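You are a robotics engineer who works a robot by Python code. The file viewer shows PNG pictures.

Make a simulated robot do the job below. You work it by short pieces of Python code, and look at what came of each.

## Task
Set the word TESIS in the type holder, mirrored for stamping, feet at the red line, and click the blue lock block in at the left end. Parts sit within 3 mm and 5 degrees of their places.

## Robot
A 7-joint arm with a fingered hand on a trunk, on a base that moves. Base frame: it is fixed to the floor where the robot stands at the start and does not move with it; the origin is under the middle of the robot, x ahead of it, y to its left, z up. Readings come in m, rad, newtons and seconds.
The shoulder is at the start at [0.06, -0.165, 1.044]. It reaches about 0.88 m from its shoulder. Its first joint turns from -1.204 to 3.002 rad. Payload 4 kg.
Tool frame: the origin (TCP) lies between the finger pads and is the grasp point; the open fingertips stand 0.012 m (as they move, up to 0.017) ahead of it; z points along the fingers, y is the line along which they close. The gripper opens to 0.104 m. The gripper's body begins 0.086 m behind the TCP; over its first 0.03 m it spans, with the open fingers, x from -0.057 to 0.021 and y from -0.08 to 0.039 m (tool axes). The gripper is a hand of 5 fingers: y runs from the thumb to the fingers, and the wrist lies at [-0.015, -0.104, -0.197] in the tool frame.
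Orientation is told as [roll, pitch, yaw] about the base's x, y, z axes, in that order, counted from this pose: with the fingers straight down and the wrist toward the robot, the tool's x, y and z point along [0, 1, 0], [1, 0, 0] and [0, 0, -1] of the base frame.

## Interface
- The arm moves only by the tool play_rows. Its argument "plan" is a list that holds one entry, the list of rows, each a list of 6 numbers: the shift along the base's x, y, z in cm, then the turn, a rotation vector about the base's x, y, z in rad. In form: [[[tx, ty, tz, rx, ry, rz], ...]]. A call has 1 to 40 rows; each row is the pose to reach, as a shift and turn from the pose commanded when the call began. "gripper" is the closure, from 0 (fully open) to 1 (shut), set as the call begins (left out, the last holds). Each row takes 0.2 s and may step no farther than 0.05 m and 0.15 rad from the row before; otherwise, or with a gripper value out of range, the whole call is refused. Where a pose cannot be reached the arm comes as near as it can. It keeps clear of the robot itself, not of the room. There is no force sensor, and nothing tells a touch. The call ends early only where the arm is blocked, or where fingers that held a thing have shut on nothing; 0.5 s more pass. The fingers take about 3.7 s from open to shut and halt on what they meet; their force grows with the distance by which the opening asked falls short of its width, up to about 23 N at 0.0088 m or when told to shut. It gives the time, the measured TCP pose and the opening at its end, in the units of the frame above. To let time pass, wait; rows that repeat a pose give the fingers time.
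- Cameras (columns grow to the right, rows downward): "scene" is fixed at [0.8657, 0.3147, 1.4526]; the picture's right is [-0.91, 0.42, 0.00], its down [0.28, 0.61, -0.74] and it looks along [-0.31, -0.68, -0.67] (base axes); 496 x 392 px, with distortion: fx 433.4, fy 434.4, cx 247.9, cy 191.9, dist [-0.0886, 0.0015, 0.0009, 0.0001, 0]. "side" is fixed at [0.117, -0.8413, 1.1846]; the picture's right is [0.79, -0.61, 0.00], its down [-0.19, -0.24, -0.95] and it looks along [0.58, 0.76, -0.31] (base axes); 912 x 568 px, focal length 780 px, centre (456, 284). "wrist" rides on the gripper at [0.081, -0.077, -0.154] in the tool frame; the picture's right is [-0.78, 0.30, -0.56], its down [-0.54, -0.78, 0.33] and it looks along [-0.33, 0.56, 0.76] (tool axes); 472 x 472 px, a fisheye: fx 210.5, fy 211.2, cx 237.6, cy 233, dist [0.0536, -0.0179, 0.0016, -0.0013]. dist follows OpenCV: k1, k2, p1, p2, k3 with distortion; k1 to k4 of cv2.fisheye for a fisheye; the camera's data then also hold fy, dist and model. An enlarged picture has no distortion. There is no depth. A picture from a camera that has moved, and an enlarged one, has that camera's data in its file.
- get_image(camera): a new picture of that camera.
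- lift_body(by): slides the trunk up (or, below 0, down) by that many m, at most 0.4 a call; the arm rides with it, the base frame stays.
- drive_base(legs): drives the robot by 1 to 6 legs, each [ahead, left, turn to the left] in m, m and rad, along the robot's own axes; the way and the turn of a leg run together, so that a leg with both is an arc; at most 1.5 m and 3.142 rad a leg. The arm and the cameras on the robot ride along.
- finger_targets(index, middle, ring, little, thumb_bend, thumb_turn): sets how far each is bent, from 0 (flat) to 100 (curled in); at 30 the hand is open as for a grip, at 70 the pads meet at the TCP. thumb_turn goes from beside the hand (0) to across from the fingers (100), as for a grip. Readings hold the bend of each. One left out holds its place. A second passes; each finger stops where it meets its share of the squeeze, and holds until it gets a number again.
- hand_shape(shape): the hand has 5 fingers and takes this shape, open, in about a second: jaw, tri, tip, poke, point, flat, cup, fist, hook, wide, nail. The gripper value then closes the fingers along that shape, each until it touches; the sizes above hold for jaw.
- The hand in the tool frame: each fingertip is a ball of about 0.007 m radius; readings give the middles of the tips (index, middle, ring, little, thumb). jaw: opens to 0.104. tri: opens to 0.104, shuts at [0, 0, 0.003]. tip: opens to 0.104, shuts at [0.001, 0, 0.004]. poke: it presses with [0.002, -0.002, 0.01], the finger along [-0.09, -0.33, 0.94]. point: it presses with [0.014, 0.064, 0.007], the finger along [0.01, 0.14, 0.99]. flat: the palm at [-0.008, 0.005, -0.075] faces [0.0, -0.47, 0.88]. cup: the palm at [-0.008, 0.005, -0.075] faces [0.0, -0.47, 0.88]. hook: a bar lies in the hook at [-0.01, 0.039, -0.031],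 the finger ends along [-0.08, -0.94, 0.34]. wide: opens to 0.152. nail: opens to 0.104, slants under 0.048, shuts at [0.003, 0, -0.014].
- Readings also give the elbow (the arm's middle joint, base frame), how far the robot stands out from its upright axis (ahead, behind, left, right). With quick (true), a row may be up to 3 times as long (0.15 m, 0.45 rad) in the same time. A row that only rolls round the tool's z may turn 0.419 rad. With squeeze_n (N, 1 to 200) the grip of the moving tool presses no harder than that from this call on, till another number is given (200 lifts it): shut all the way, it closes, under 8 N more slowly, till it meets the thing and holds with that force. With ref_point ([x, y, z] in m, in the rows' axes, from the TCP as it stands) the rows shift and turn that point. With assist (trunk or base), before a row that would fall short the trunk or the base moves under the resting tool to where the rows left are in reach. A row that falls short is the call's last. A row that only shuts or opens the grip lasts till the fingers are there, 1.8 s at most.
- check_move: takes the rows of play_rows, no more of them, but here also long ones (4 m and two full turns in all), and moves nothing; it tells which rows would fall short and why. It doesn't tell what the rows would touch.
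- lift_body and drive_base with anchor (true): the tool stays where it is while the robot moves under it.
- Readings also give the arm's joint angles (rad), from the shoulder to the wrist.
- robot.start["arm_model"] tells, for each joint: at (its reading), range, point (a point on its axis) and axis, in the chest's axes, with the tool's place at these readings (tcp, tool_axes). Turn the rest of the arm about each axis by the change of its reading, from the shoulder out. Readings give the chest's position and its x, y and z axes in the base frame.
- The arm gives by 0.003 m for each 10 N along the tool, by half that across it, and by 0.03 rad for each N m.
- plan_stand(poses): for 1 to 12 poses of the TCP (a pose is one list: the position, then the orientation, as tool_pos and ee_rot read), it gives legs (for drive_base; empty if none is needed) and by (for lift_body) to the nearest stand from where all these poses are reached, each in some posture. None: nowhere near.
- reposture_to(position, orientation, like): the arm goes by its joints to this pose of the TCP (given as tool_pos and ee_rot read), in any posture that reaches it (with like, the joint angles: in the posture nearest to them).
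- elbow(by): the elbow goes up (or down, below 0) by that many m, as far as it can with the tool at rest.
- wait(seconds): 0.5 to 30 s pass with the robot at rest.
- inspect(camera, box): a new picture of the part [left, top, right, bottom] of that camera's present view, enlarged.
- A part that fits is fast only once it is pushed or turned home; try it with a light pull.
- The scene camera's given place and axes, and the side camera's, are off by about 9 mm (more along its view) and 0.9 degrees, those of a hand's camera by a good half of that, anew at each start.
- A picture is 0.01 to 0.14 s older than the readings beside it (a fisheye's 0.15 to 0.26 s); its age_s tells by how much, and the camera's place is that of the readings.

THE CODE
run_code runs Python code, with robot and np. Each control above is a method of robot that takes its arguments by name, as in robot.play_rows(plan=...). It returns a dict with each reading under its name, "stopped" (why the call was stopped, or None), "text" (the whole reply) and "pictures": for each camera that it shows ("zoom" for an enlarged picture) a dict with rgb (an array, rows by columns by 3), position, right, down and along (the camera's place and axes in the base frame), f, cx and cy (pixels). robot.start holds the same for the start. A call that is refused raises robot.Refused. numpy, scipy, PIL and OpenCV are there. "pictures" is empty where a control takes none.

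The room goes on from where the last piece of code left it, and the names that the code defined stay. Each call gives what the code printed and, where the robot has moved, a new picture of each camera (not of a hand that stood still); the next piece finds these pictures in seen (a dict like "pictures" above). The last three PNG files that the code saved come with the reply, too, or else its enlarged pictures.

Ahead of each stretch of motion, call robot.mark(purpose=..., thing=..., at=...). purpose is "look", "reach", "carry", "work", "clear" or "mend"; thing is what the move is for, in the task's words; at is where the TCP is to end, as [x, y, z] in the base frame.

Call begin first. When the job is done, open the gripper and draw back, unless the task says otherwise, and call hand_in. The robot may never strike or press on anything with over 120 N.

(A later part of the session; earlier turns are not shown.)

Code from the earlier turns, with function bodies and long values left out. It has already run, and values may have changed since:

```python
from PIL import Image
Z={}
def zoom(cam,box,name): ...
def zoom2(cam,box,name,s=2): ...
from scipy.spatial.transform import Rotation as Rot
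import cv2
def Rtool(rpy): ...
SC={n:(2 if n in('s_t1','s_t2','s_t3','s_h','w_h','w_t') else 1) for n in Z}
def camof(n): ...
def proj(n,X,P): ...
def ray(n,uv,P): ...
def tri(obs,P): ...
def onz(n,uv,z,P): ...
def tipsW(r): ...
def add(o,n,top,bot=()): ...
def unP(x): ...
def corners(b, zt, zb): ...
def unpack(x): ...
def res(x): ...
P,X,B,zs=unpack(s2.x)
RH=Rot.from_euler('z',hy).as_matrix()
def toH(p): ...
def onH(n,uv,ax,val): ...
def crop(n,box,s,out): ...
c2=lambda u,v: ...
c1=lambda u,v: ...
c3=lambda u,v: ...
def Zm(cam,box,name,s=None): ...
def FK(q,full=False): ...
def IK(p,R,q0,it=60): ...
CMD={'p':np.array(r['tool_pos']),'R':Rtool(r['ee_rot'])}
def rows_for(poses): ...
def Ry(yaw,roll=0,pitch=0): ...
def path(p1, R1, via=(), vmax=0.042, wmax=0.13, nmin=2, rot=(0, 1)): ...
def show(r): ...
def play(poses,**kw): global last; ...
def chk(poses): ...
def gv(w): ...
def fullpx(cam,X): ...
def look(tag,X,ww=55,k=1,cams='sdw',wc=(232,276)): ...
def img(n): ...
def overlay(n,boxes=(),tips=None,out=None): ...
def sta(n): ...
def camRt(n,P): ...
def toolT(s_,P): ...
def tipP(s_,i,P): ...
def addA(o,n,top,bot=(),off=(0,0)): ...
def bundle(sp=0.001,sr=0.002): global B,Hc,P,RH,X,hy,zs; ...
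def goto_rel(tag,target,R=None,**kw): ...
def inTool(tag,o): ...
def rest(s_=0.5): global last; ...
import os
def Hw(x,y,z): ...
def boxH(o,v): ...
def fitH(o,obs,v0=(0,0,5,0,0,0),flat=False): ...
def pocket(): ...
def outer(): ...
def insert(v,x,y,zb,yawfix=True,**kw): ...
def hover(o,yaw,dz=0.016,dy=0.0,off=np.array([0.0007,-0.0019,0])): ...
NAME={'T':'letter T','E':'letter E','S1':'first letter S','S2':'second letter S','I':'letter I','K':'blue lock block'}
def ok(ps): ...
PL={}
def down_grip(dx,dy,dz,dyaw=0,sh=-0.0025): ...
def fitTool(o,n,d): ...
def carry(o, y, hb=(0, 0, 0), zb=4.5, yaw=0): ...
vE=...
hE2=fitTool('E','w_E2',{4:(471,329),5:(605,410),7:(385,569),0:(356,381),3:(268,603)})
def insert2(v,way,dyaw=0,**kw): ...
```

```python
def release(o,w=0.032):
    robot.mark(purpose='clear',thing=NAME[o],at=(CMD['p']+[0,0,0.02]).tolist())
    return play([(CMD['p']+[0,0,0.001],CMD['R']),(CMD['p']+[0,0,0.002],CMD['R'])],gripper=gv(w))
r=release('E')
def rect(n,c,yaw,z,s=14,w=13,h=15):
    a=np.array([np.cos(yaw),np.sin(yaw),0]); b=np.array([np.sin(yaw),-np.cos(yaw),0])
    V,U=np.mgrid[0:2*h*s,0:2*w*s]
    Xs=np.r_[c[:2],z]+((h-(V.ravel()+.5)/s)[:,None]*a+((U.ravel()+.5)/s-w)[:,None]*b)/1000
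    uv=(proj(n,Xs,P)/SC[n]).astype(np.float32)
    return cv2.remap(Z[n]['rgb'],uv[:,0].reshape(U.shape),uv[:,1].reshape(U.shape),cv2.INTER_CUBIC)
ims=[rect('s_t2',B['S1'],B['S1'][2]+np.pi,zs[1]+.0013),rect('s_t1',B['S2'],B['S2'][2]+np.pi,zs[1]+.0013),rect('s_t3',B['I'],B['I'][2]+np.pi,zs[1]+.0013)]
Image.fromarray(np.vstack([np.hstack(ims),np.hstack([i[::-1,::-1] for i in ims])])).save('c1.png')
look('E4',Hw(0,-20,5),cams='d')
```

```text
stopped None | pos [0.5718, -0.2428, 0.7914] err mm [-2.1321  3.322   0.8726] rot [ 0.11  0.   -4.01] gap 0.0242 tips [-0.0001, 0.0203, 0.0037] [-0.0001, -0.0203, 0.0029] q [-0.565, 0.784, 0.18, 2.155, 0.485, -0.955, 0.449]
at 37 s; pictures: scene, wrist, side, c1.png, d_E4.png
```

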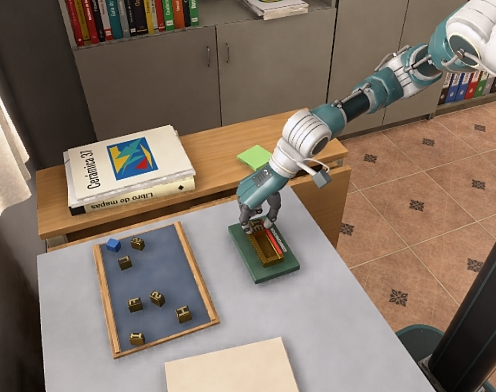

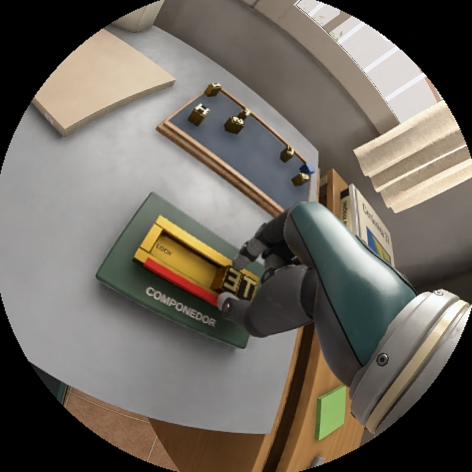

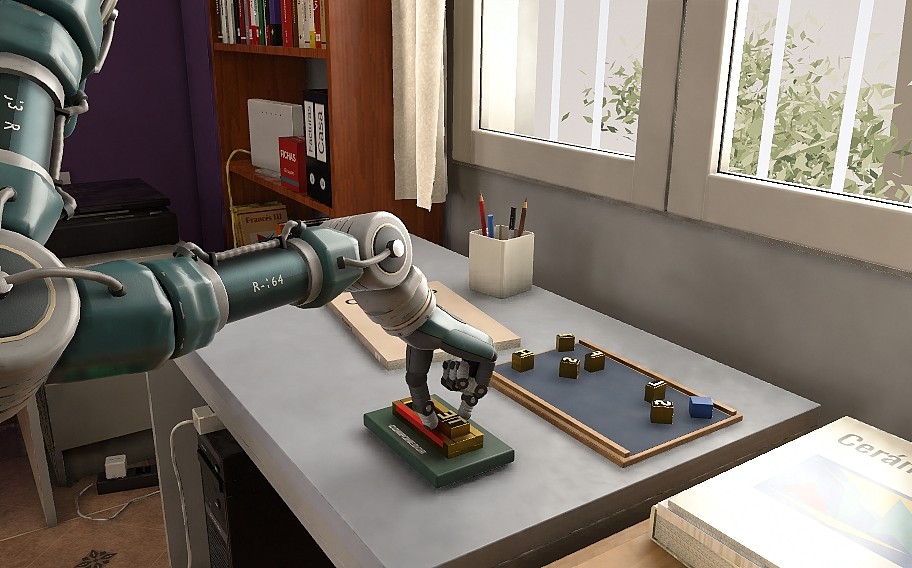

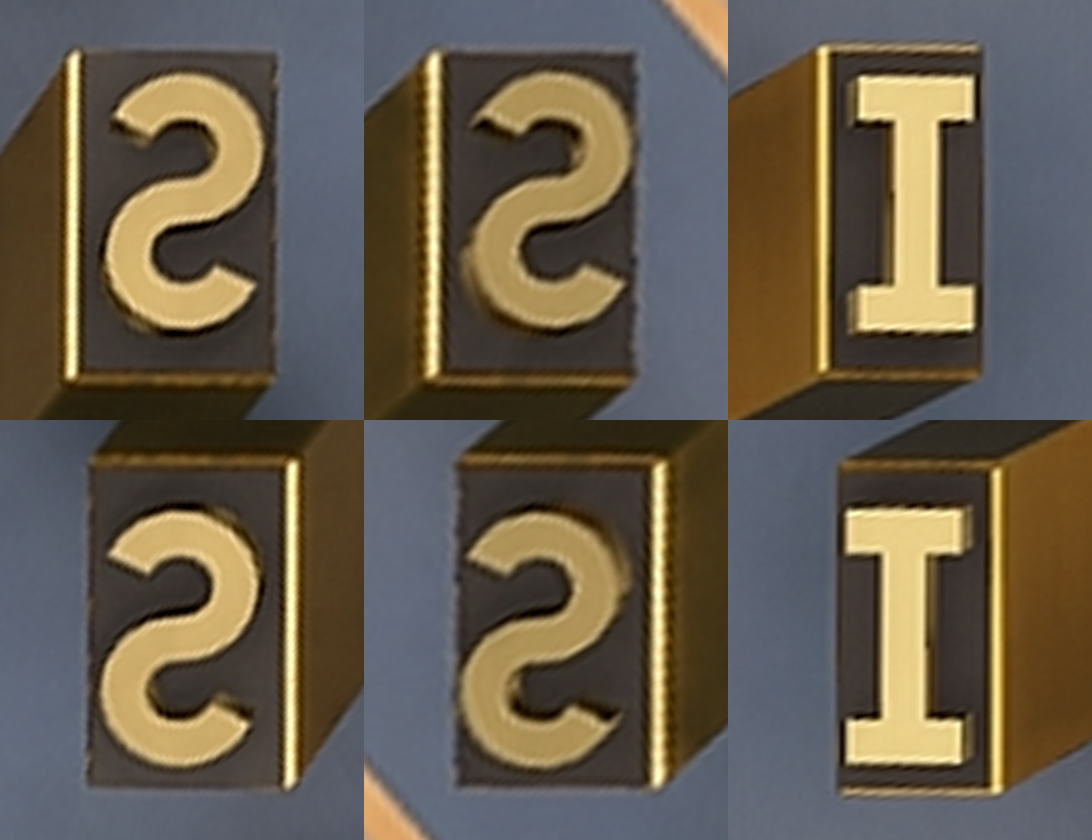

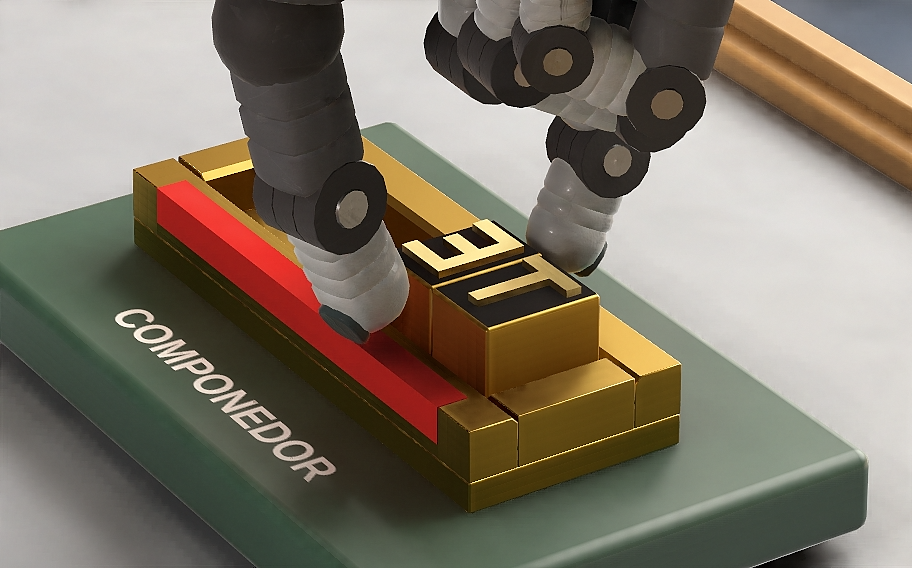

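```python
OFFT=np.array([0.0008,-0.0024,-0.0011])
ps=hover('S1',-57.8,dy=-0.0012,off=OFFT)
if ok(ps):
    r=play(ps); rest()
    look('Ep',Hw(0,-20,5),cams='sd')
    look('S0',np.r_[B['S1'][:2],0.775],ww=55,cams='w')
    overlay('w_S0',[corners(B[o],zs[1],zs[0]) for o in ['S1']]); os.remove('s_Ep.png')
```

```text
stopped None | pos [0.8166, -0.1855, 0.784] err mm [-0.4632  3.3249 -0.753 ] rot [ -0.11   0.11 -57.98] gap 0.0306 tips [0.0, 0.0227, 0.0032] [0.0008, -0.0246, 0.0027] q [0.48, 0.29, -0.321, 1.377, -0.209, -1.541, 1.211]
stopped None | pos [0.8165, -0.1856, 0.7841] err mm [-0.5632  3.2249 -0.653 ] rot [ -0.11   0.06 -57.98] gap 0.0306 tips [0.0, 0.0227, 0.0032] [0.0008, -0.0246, 0.0027] q [0.48, 0.29, -0.321, 1.377, -0.209, -1.541, 1.211]
at 40 s; pictures: scene, wrist, side, d_Ep.png, w_S0.png, w_S0_o.png
```

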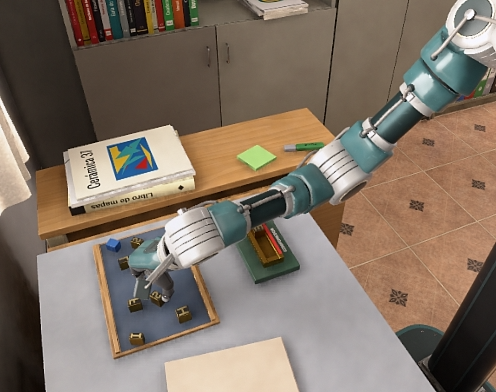

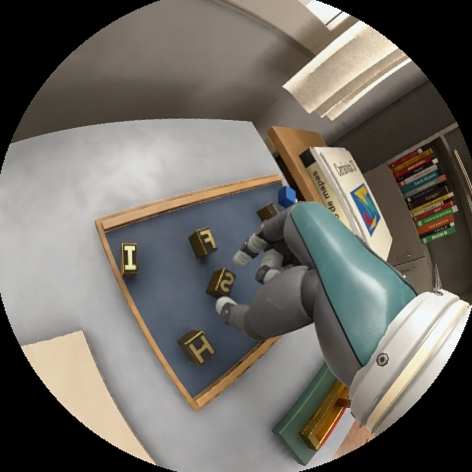

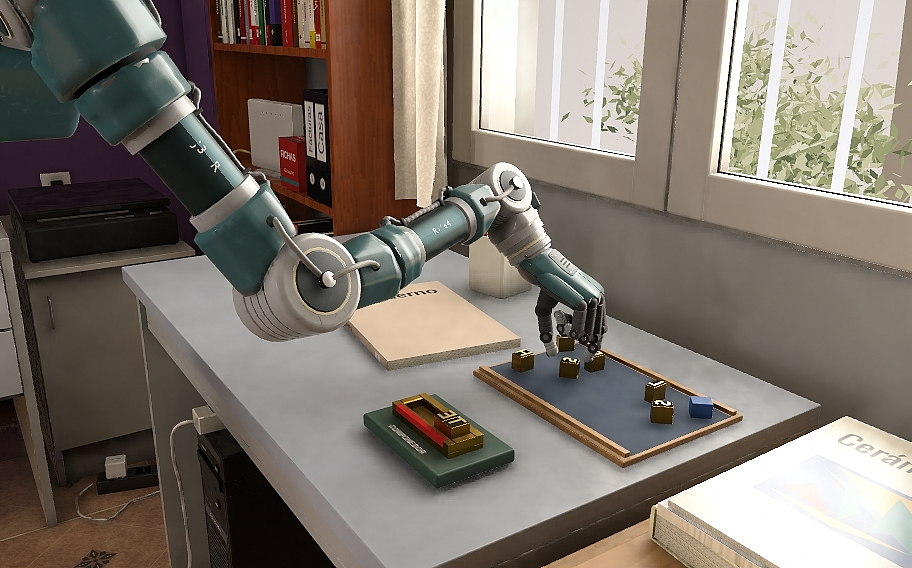

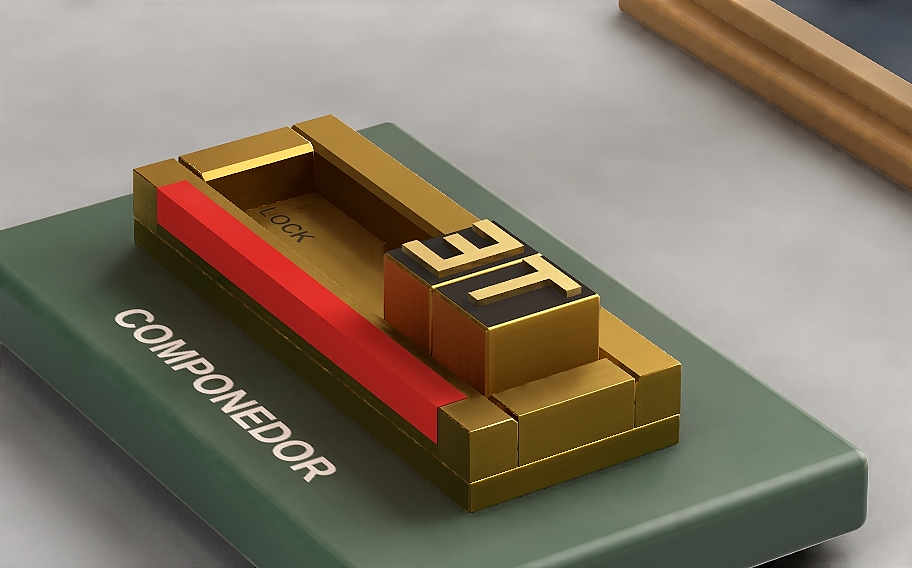

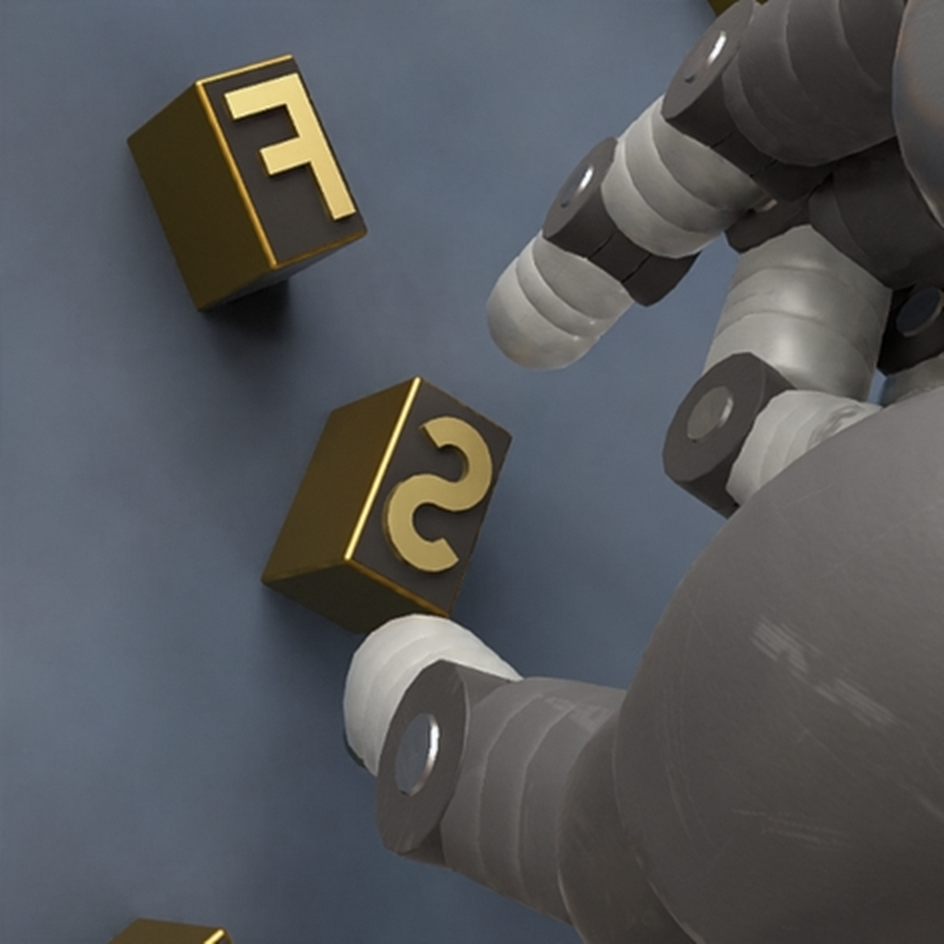

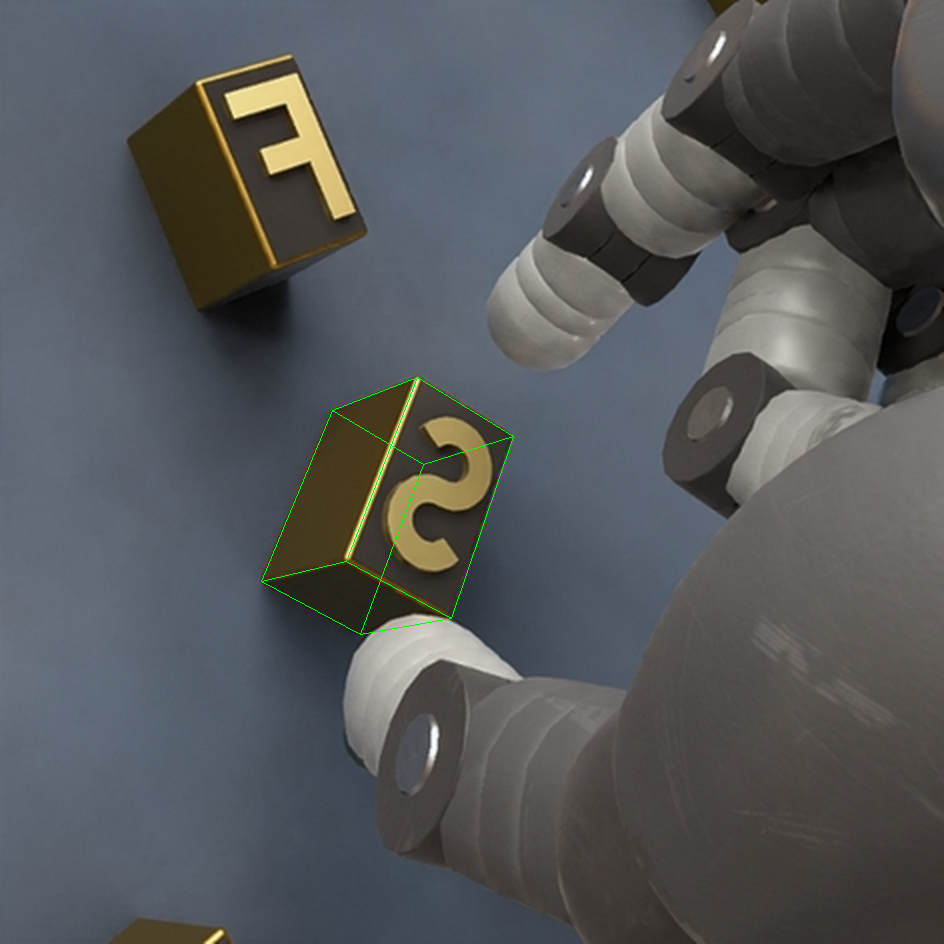

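```python
inTool('S0','S1')
h=fitTool('S1','w_S0',{4:(417,377),5:(513,437),6:(451,617),7:(347,560),0:(332,411),3:(261,580)})
R_,t_=toolT('S0',P); d=(np.r_[B['S1'][:2],zs[1]]-t_)@R_*1000
r=down_grip(d[0]-0.1,d[1]+1.2,d[2]-0.2,dyaw=0.1,sh=-0.0005)
look('S1',np.r_[B['S1'][:2],0.77],ww=45,cams='dw')
```

```text
S1 top centre in tool mm [-0.6135 -0.6118 14.2489] yaw off 0.21839066462140508
S1 w_S0 top centre in hand [  0.13  -1.35 -15.9    0.54   0.32  -0.12] rms 0.56
stopped None | pos [0.8163, -0.1876, 0.7705] err mm [-0.4728  2.1028 -0.2041] rot [ -0.11   0.06 -57.98] gap 0.0306 tips [0.0, 0.0227, 0.0032] [0.0008, -0.0246, 0.0027] q [0.473, 0.286, -0.321, 1.346, -0.216, -1.506, 1.223]
stopped None | pos [0.8163, -0.1872, 0.7707] err mm [-0.2056  2.0802 -0.0041] rot [ -0.11   0.06 -57.98] gap 0.0198 tips [0.0012, 0.0154, 0.0037] [-0.0002, -0.0191, 0.0029] q [0.475, 0.284, -0.323, 1.344, -0.216, -1.506, 1.223]
at 43 s; pictures: scene, wrist, side, d_S1.png, w_S1.png
```

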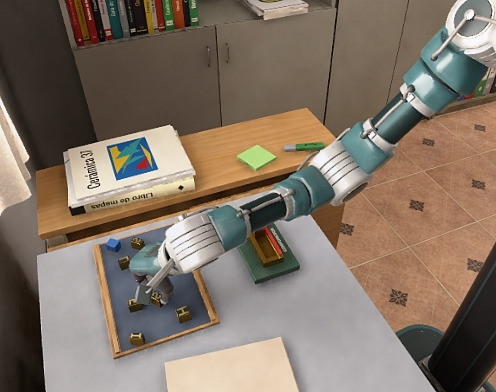

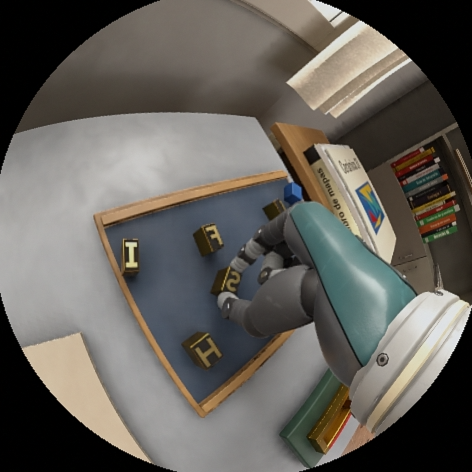

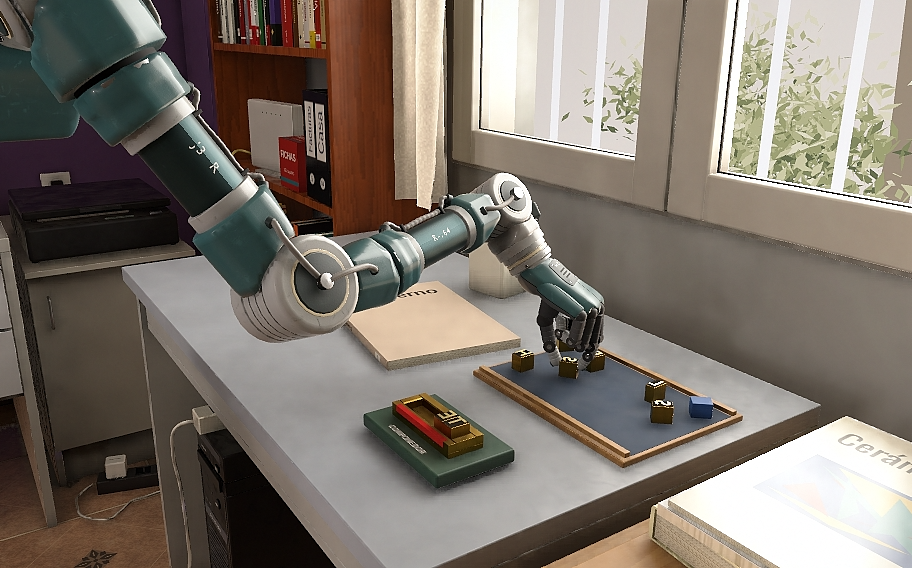

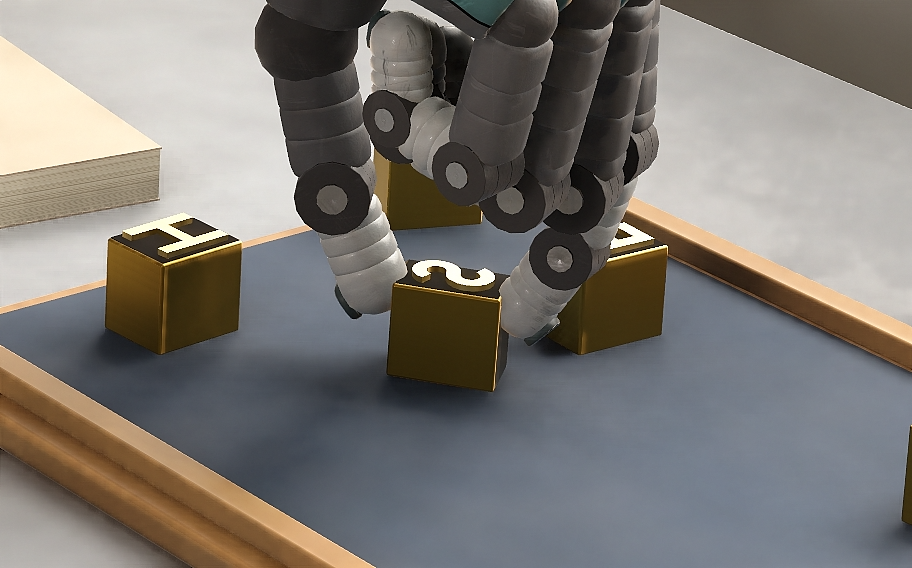

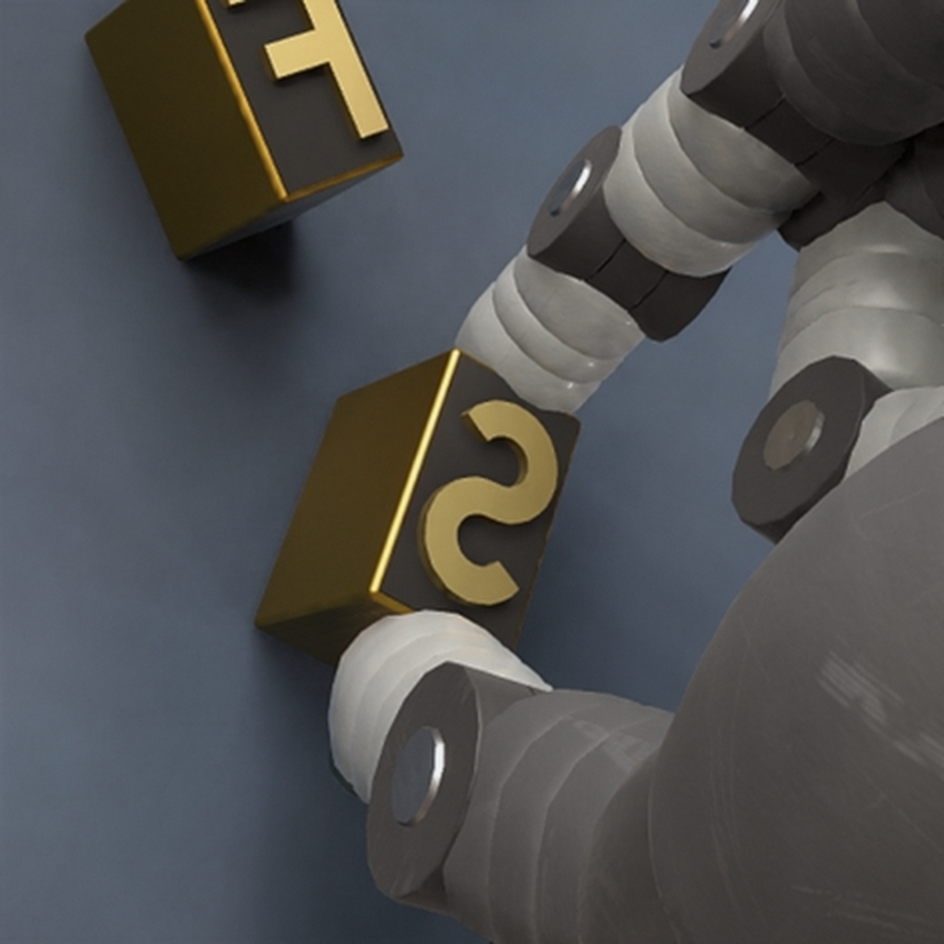

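```python
hS=fitTool('S1','w_S1',{4:(456,348),5:(582,423),7:(374,593),0:(340,398),3:(255,624)})
inTool('S1','S1')
overlay('d_S1',[corners(B[o],zs[1],zs[0]) for o in ['S1']],[tipP('S1',i,P) for i in (0,4)],out='c1.png')
im=Image.open('c1.png').crop((300,200,600,410)); im.resize((900,630),Image.LANCZOS).save('c1.png')
PL['E']=fitH('E',{'d_Ep':{7:(384,253),6:(431,286)},'s_E3':{4:(444,402),7:(569,366)}},flat=True)
img('s_Ep').save('s_Ep.png')
```

```text
S1 w_S1 top centre in hand [-3.37  0.53 -2.67  0.    0.95  1.35] rms 0.42
S1 top centre in tool mm [ 0.3775 -1.8758  0.8481] yaw off 0.21839066462140508
E bottom centre (mm), tilt (deg): [ -0.17 -22.75  -9.13  -0.    -0.     0.27] rms 0.79 max 1.3
at 43 s; pictures: c1.png, s_Ep.png
```

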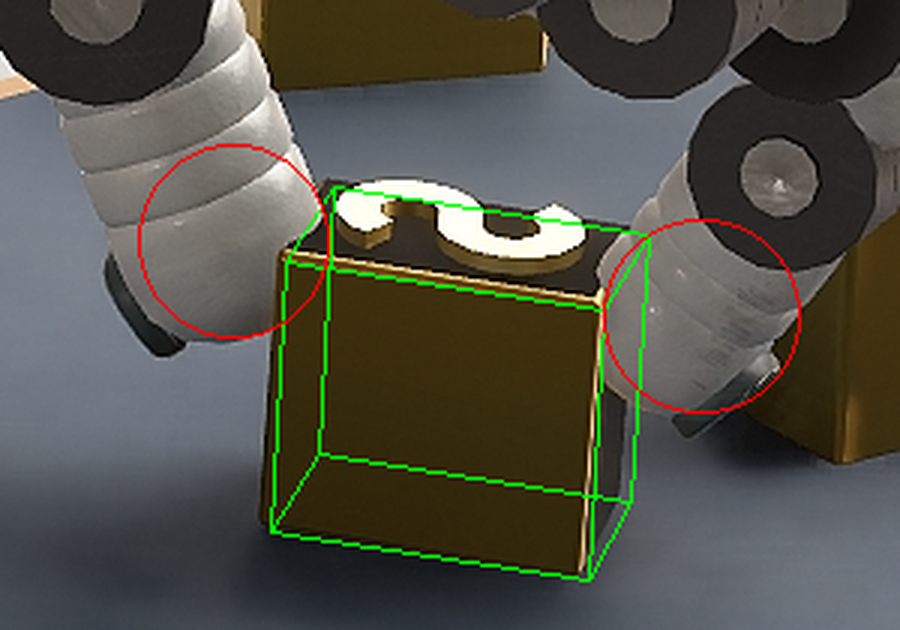

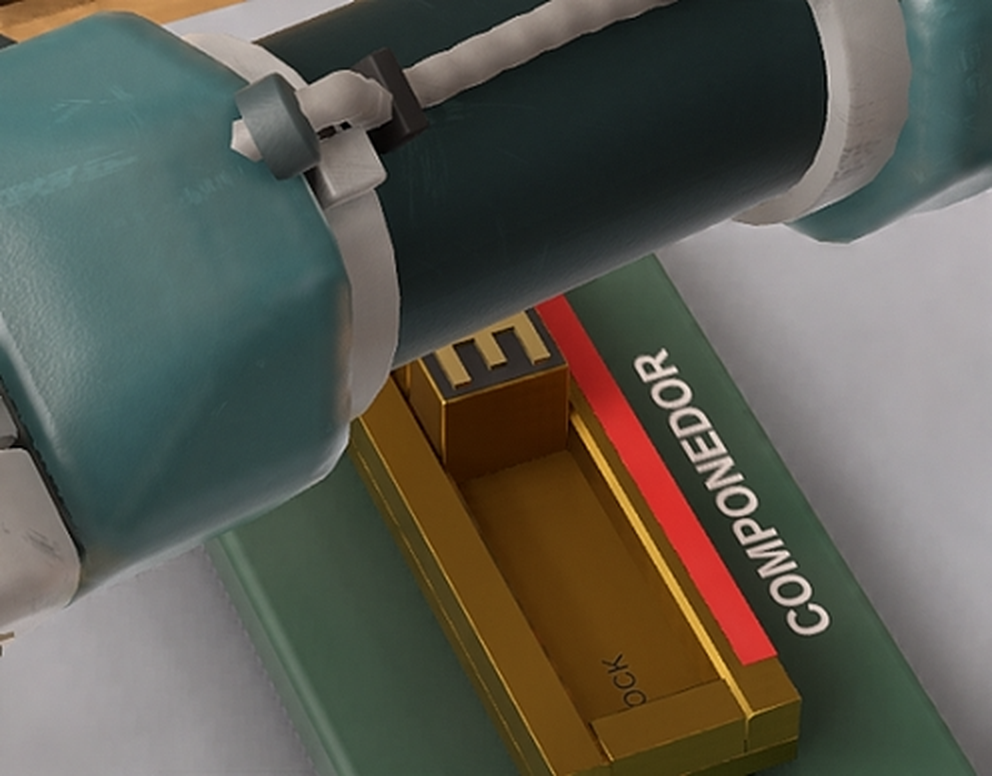

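```python
OFFH=np.array([-0.2,2.9,1.4])
ps=carry('S1',-4.4,(-1.9,0.1,-1.2),zb=4,yaw=-0.5)
if ok(ps):
    r=play(ps); rest(); look('S2',Hw(0,-8,10),ww=45)
```

```text
stopped None | pos [0.5749, -0.2249, 0.8009] err mm [-1.285   1.7137 -0.1343] rot [-0.11 -0.11 -4.13] gap 0.0181 tips [0.0012, 0.0154, 0.0037] [0.0014, -0.0185, 0.0029] q [-0.538, 0.813, 0.124, 2.204, 0.433, -1.0, 0.536]
stopped None | pos [0.5748, -0.2248, 0.8009] err mm [-1.385   1.8137 -0.1343] rot [-0.11  0.   -4.13] gap 0.0181 tips [0.0012, 0.0154, 0.0037] [0.0014, -0.0185, 0.0029] q [-0.536, 0.812, 0.124, 2.204, 0.433, -1.002, 0.538]
at 47 s; pictures: scene, wrist, side, s_S2.png, d_S2.png, w_S2.png
```

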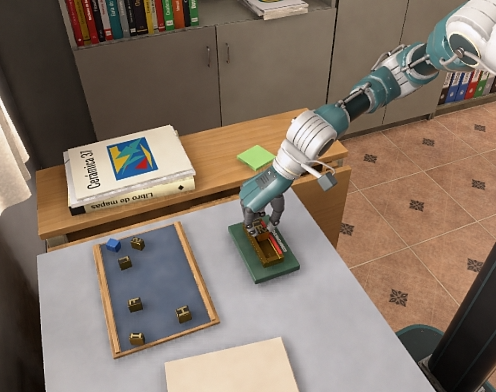

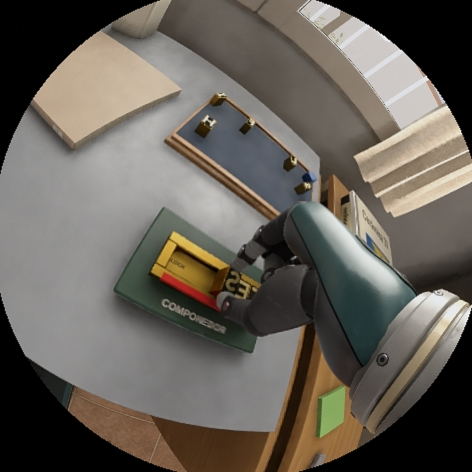

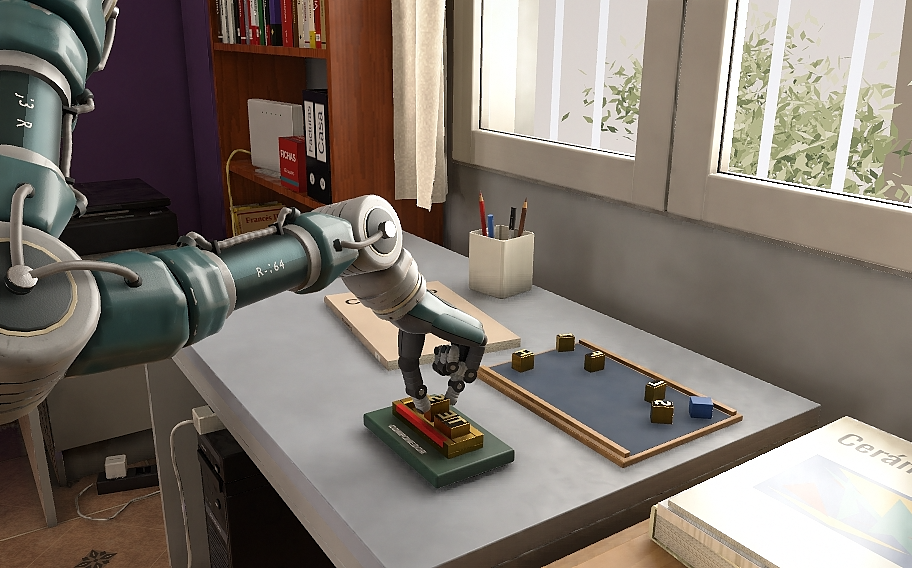

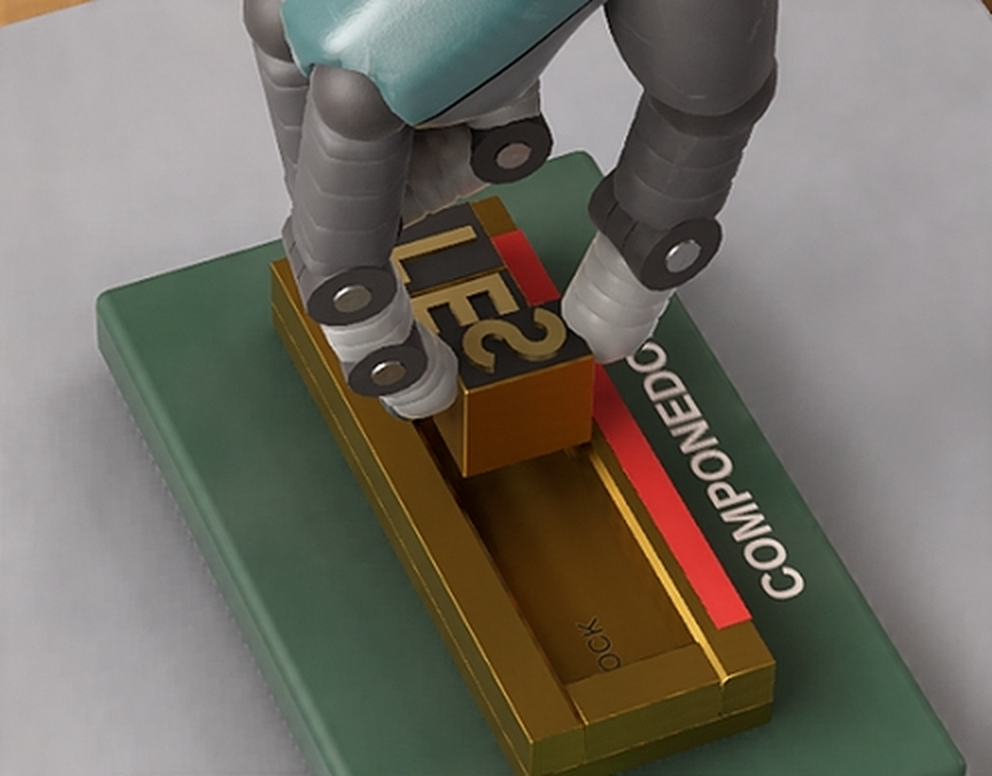

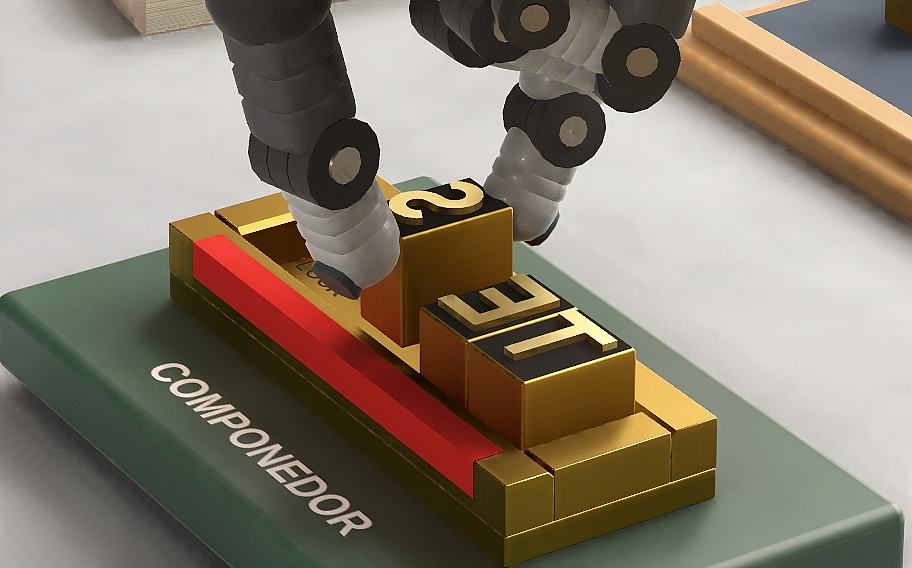

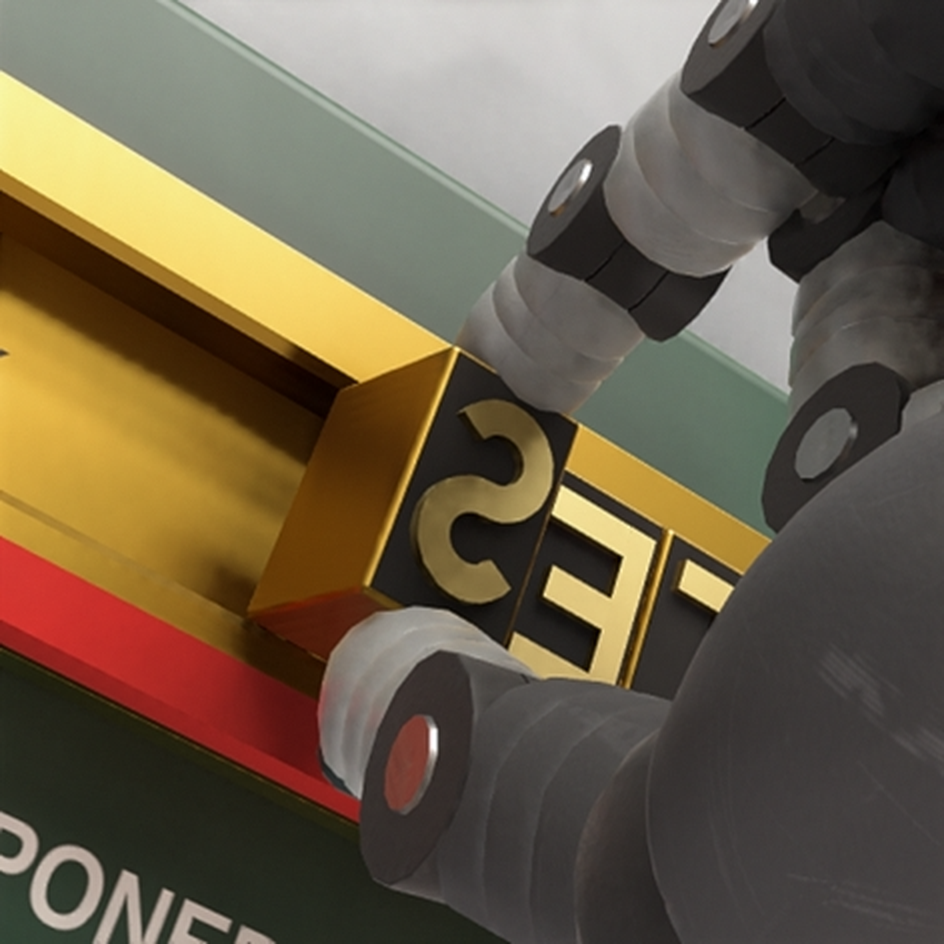

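```python
vS=fitH('S1',{'s_S2':{4:(467,391),7:(593,356),0:(466,478),3:(591,440)},'d_S2':{6:(403,238),5:(512,208),2:(403,348),3:(361,316)}})
h=fitTool('S1','w_S2',{4:(456,346),5:(578,424),7:(364,587),0:(341,390),3:(247,613)})
print(vS[:3]+[0,0,21.35]-toH(CMD['p']))
```

```text
S1 bottom centre (mm), tilt (deg): [-1.11 -3.61  2.5  -0.15 -0.4  -0.12] rms 1.03 max 2.3
S1 w_S2 top centre in hand [-1.19  1.32 -2.25  0.49 -0.35 -0.21] rms 0.65
[-3.3056  3.7919 -1.3009]
at 47 s; pictures: none, as the robot has not moved
```

```python
r=insert2(vS,[(0.2,-4.3,2),(0.2,-5,0.3),(0.15,-5.5,-2),(0.1,-6.3,-4.5),(0.1,-7.7,-6.3),(0.1,-9.0,-7.2)]); rest()
look('S3',Hw(0,-8,5),ww=45)
```

```text
stopped None | pos [0.5753, -0.2292, 0.7933] err mm [-1.7446  2.8715  1.9647] rot [-0.11  0.   -4.13] gap 0.018 tips [0.0012, 0.0154, 0.0037] [0.0014, -0.0185, 0.0029] q [-0.538, 0.81, 0.119, 2.175, 0.435, -0.972, 0.525]
stopped None | pos [0.5753, -0.2293, 0.7933] err mm [-1.7446  2.7715  1.9647] rot [-0.11  0.   -4.13] gap 0.018 tips [0.0012, 0.0154, 0.0037] [0.0014, -0.0185, 0.0029] q [-0.539, 0.81, 0.119, 2.175, 0.435, -0.972, 0.525]
at 49 s; pictures: scene, wrist, side, s_S3.png, d_S3.png, w_S3.png
```

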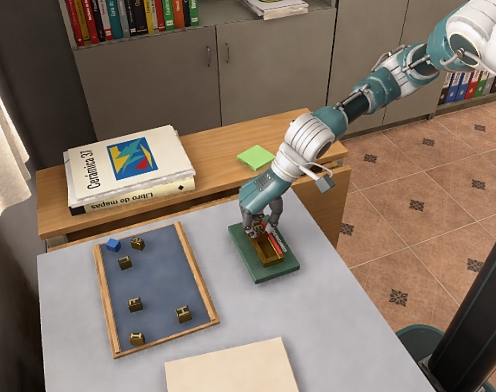

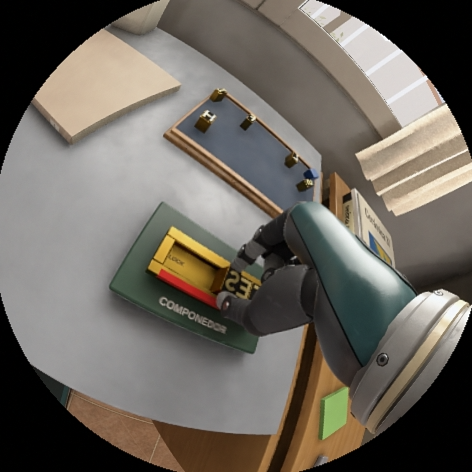

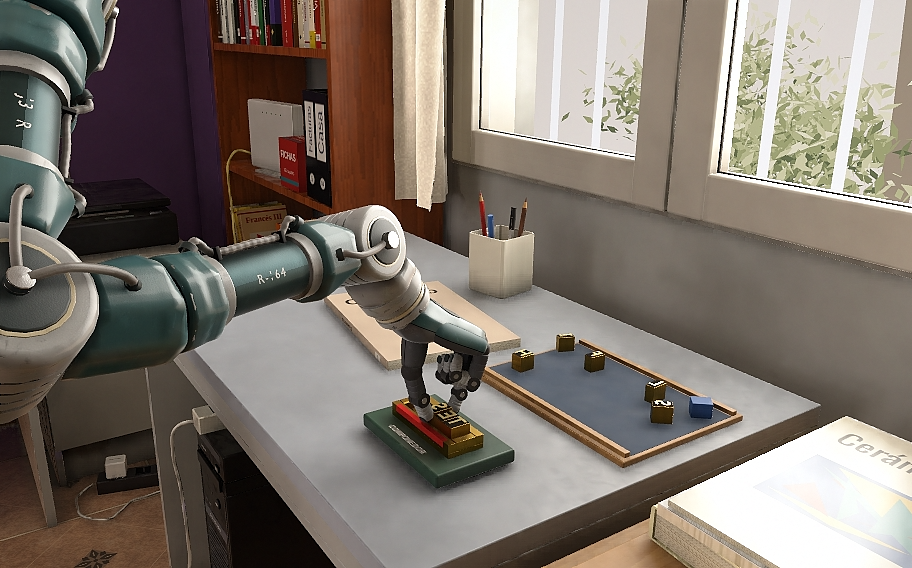

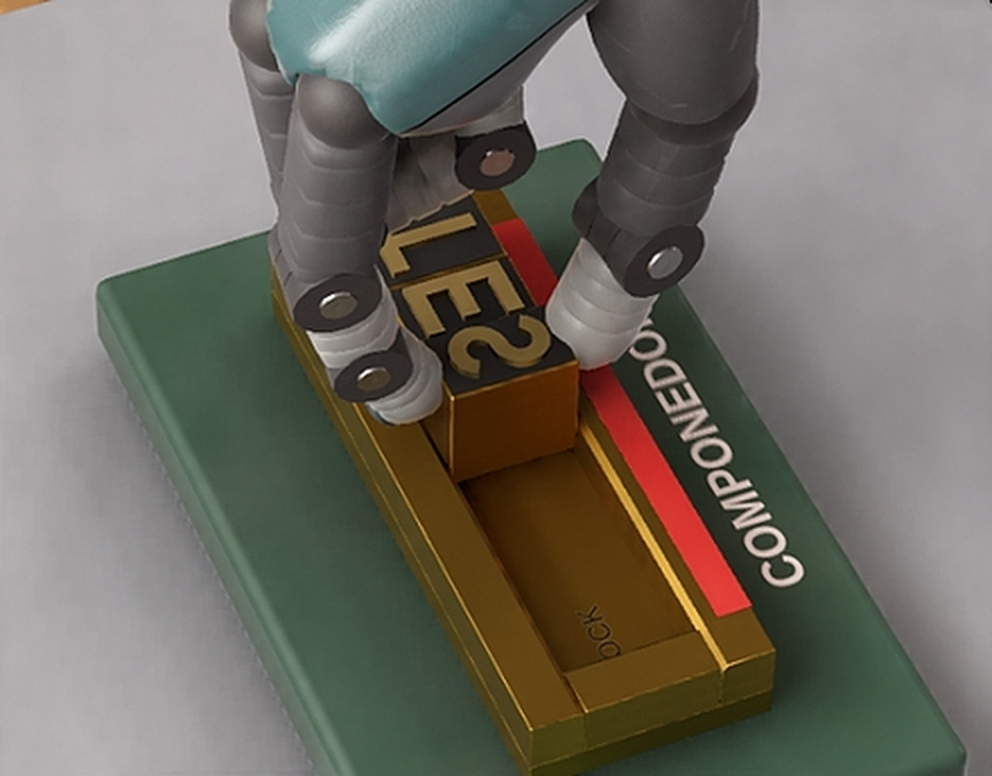

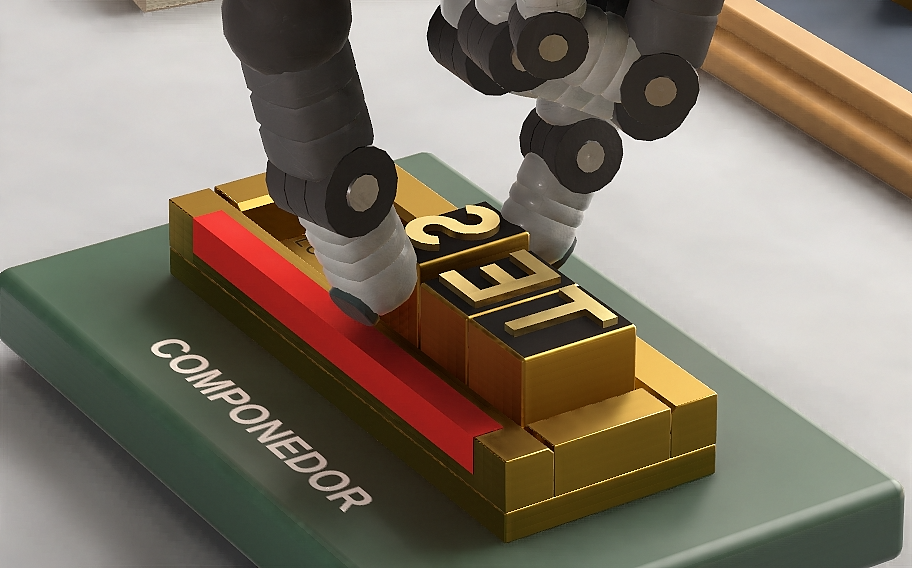

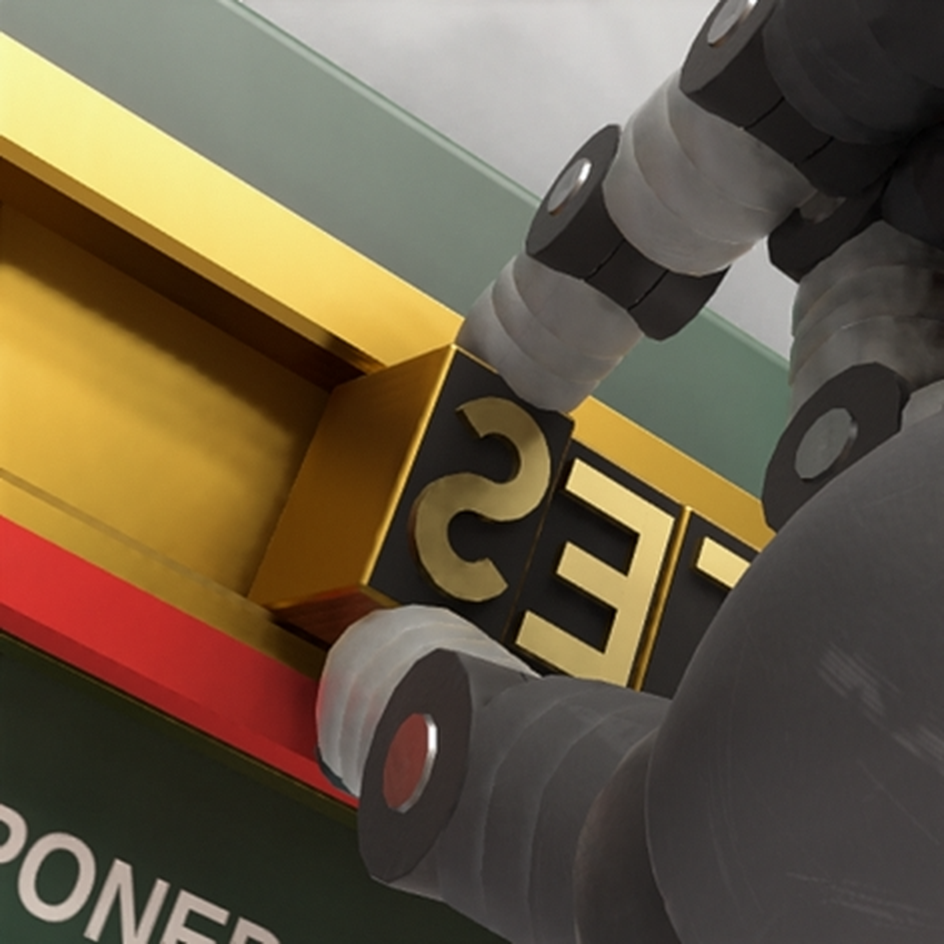

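```python
v=fitH('S1',{'s_S3':{4:(452,396),7:(578,361),3:(576,445)},'d_S3':{6:(419,266),5:(529,233)}})
def release(o,w=0.032,dy=0.6,dz=(-0.5,0)):
    robot.mark(purpose='clear',thing=NAME[o],at=(CMD['p']+[0,0,0.02]).tolist())
    return play([(CMD['p']+RH@np.array([0,dy,z])/1000,CMD['R']) for z in dz],gripper=gv(w))
r=release('S1')
ps=hover('I',-25.3,dy=-0.0012,off=np.array([0.0007,-0.0024,-0.0005]))
if ok(ps):
    r=play(ps); rest()
    look('Sp',Hw(0,-8,5),cams='sd')
    look('I0',np.r_[B['I'][:2],0.775],ww=55,cams='w')
    overlay('w_I0',[corners(B[o],zs[1],zs[0]) for o in ['I']],out='w_I0.png'); inTool('I0','I')
```

```text
S1 bottom centre (mm), tilt (deg): [-0.12 -7.31 -5.61  1.24 -0.67 -0.55] rms 0.51 max 1.0
stopped None | pos [0.5766, -0.2307, 0.7926] err mm [-0.4829  0.7727  1.2647] rot [-0.11  0.   -4.13] gap 0.0307 tips [-0.0002, 0.0229, 0.0046] [0.0001, -0.0246, 0.003] q [-0.539, 0.81, 0.119, 2.176, 0.435, -0.974, 0.525]
stopped None | pos [0.8756, -0.1198, 0.786] err mm [-0.089   1.9875  0.647 ] rot [  0.23   0.29 -25.15] gap 0.0307 tips [-0.0002, 0.0229, 0.0046] [0.0001, -0.0246, 0.003] q [0.585, 0.293, -0.428, 1.257, 0.026, -1.232, 0.787]
stopped None | pos [0.8757, -0.1201, 0.786] err mm [0.011  1.6875 0.647 ] rot [  0.23   0.29 -25.15] gap 0.0307 tips [-0.0002, 0.0229, 0.0046] [0.0001, -0.0246, 0.003] q [0.585, 0.293, -0.428, 1.257, 0.028, -1.232, 0.787]
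I top centre in tool mm [ 0.2812 -2.0656 16.1588] yaw off -0.19431950698662687
at 55 s; pictures: scene, wrist, side, s_Sp.png, d_Sp.png, w_I0.png
```

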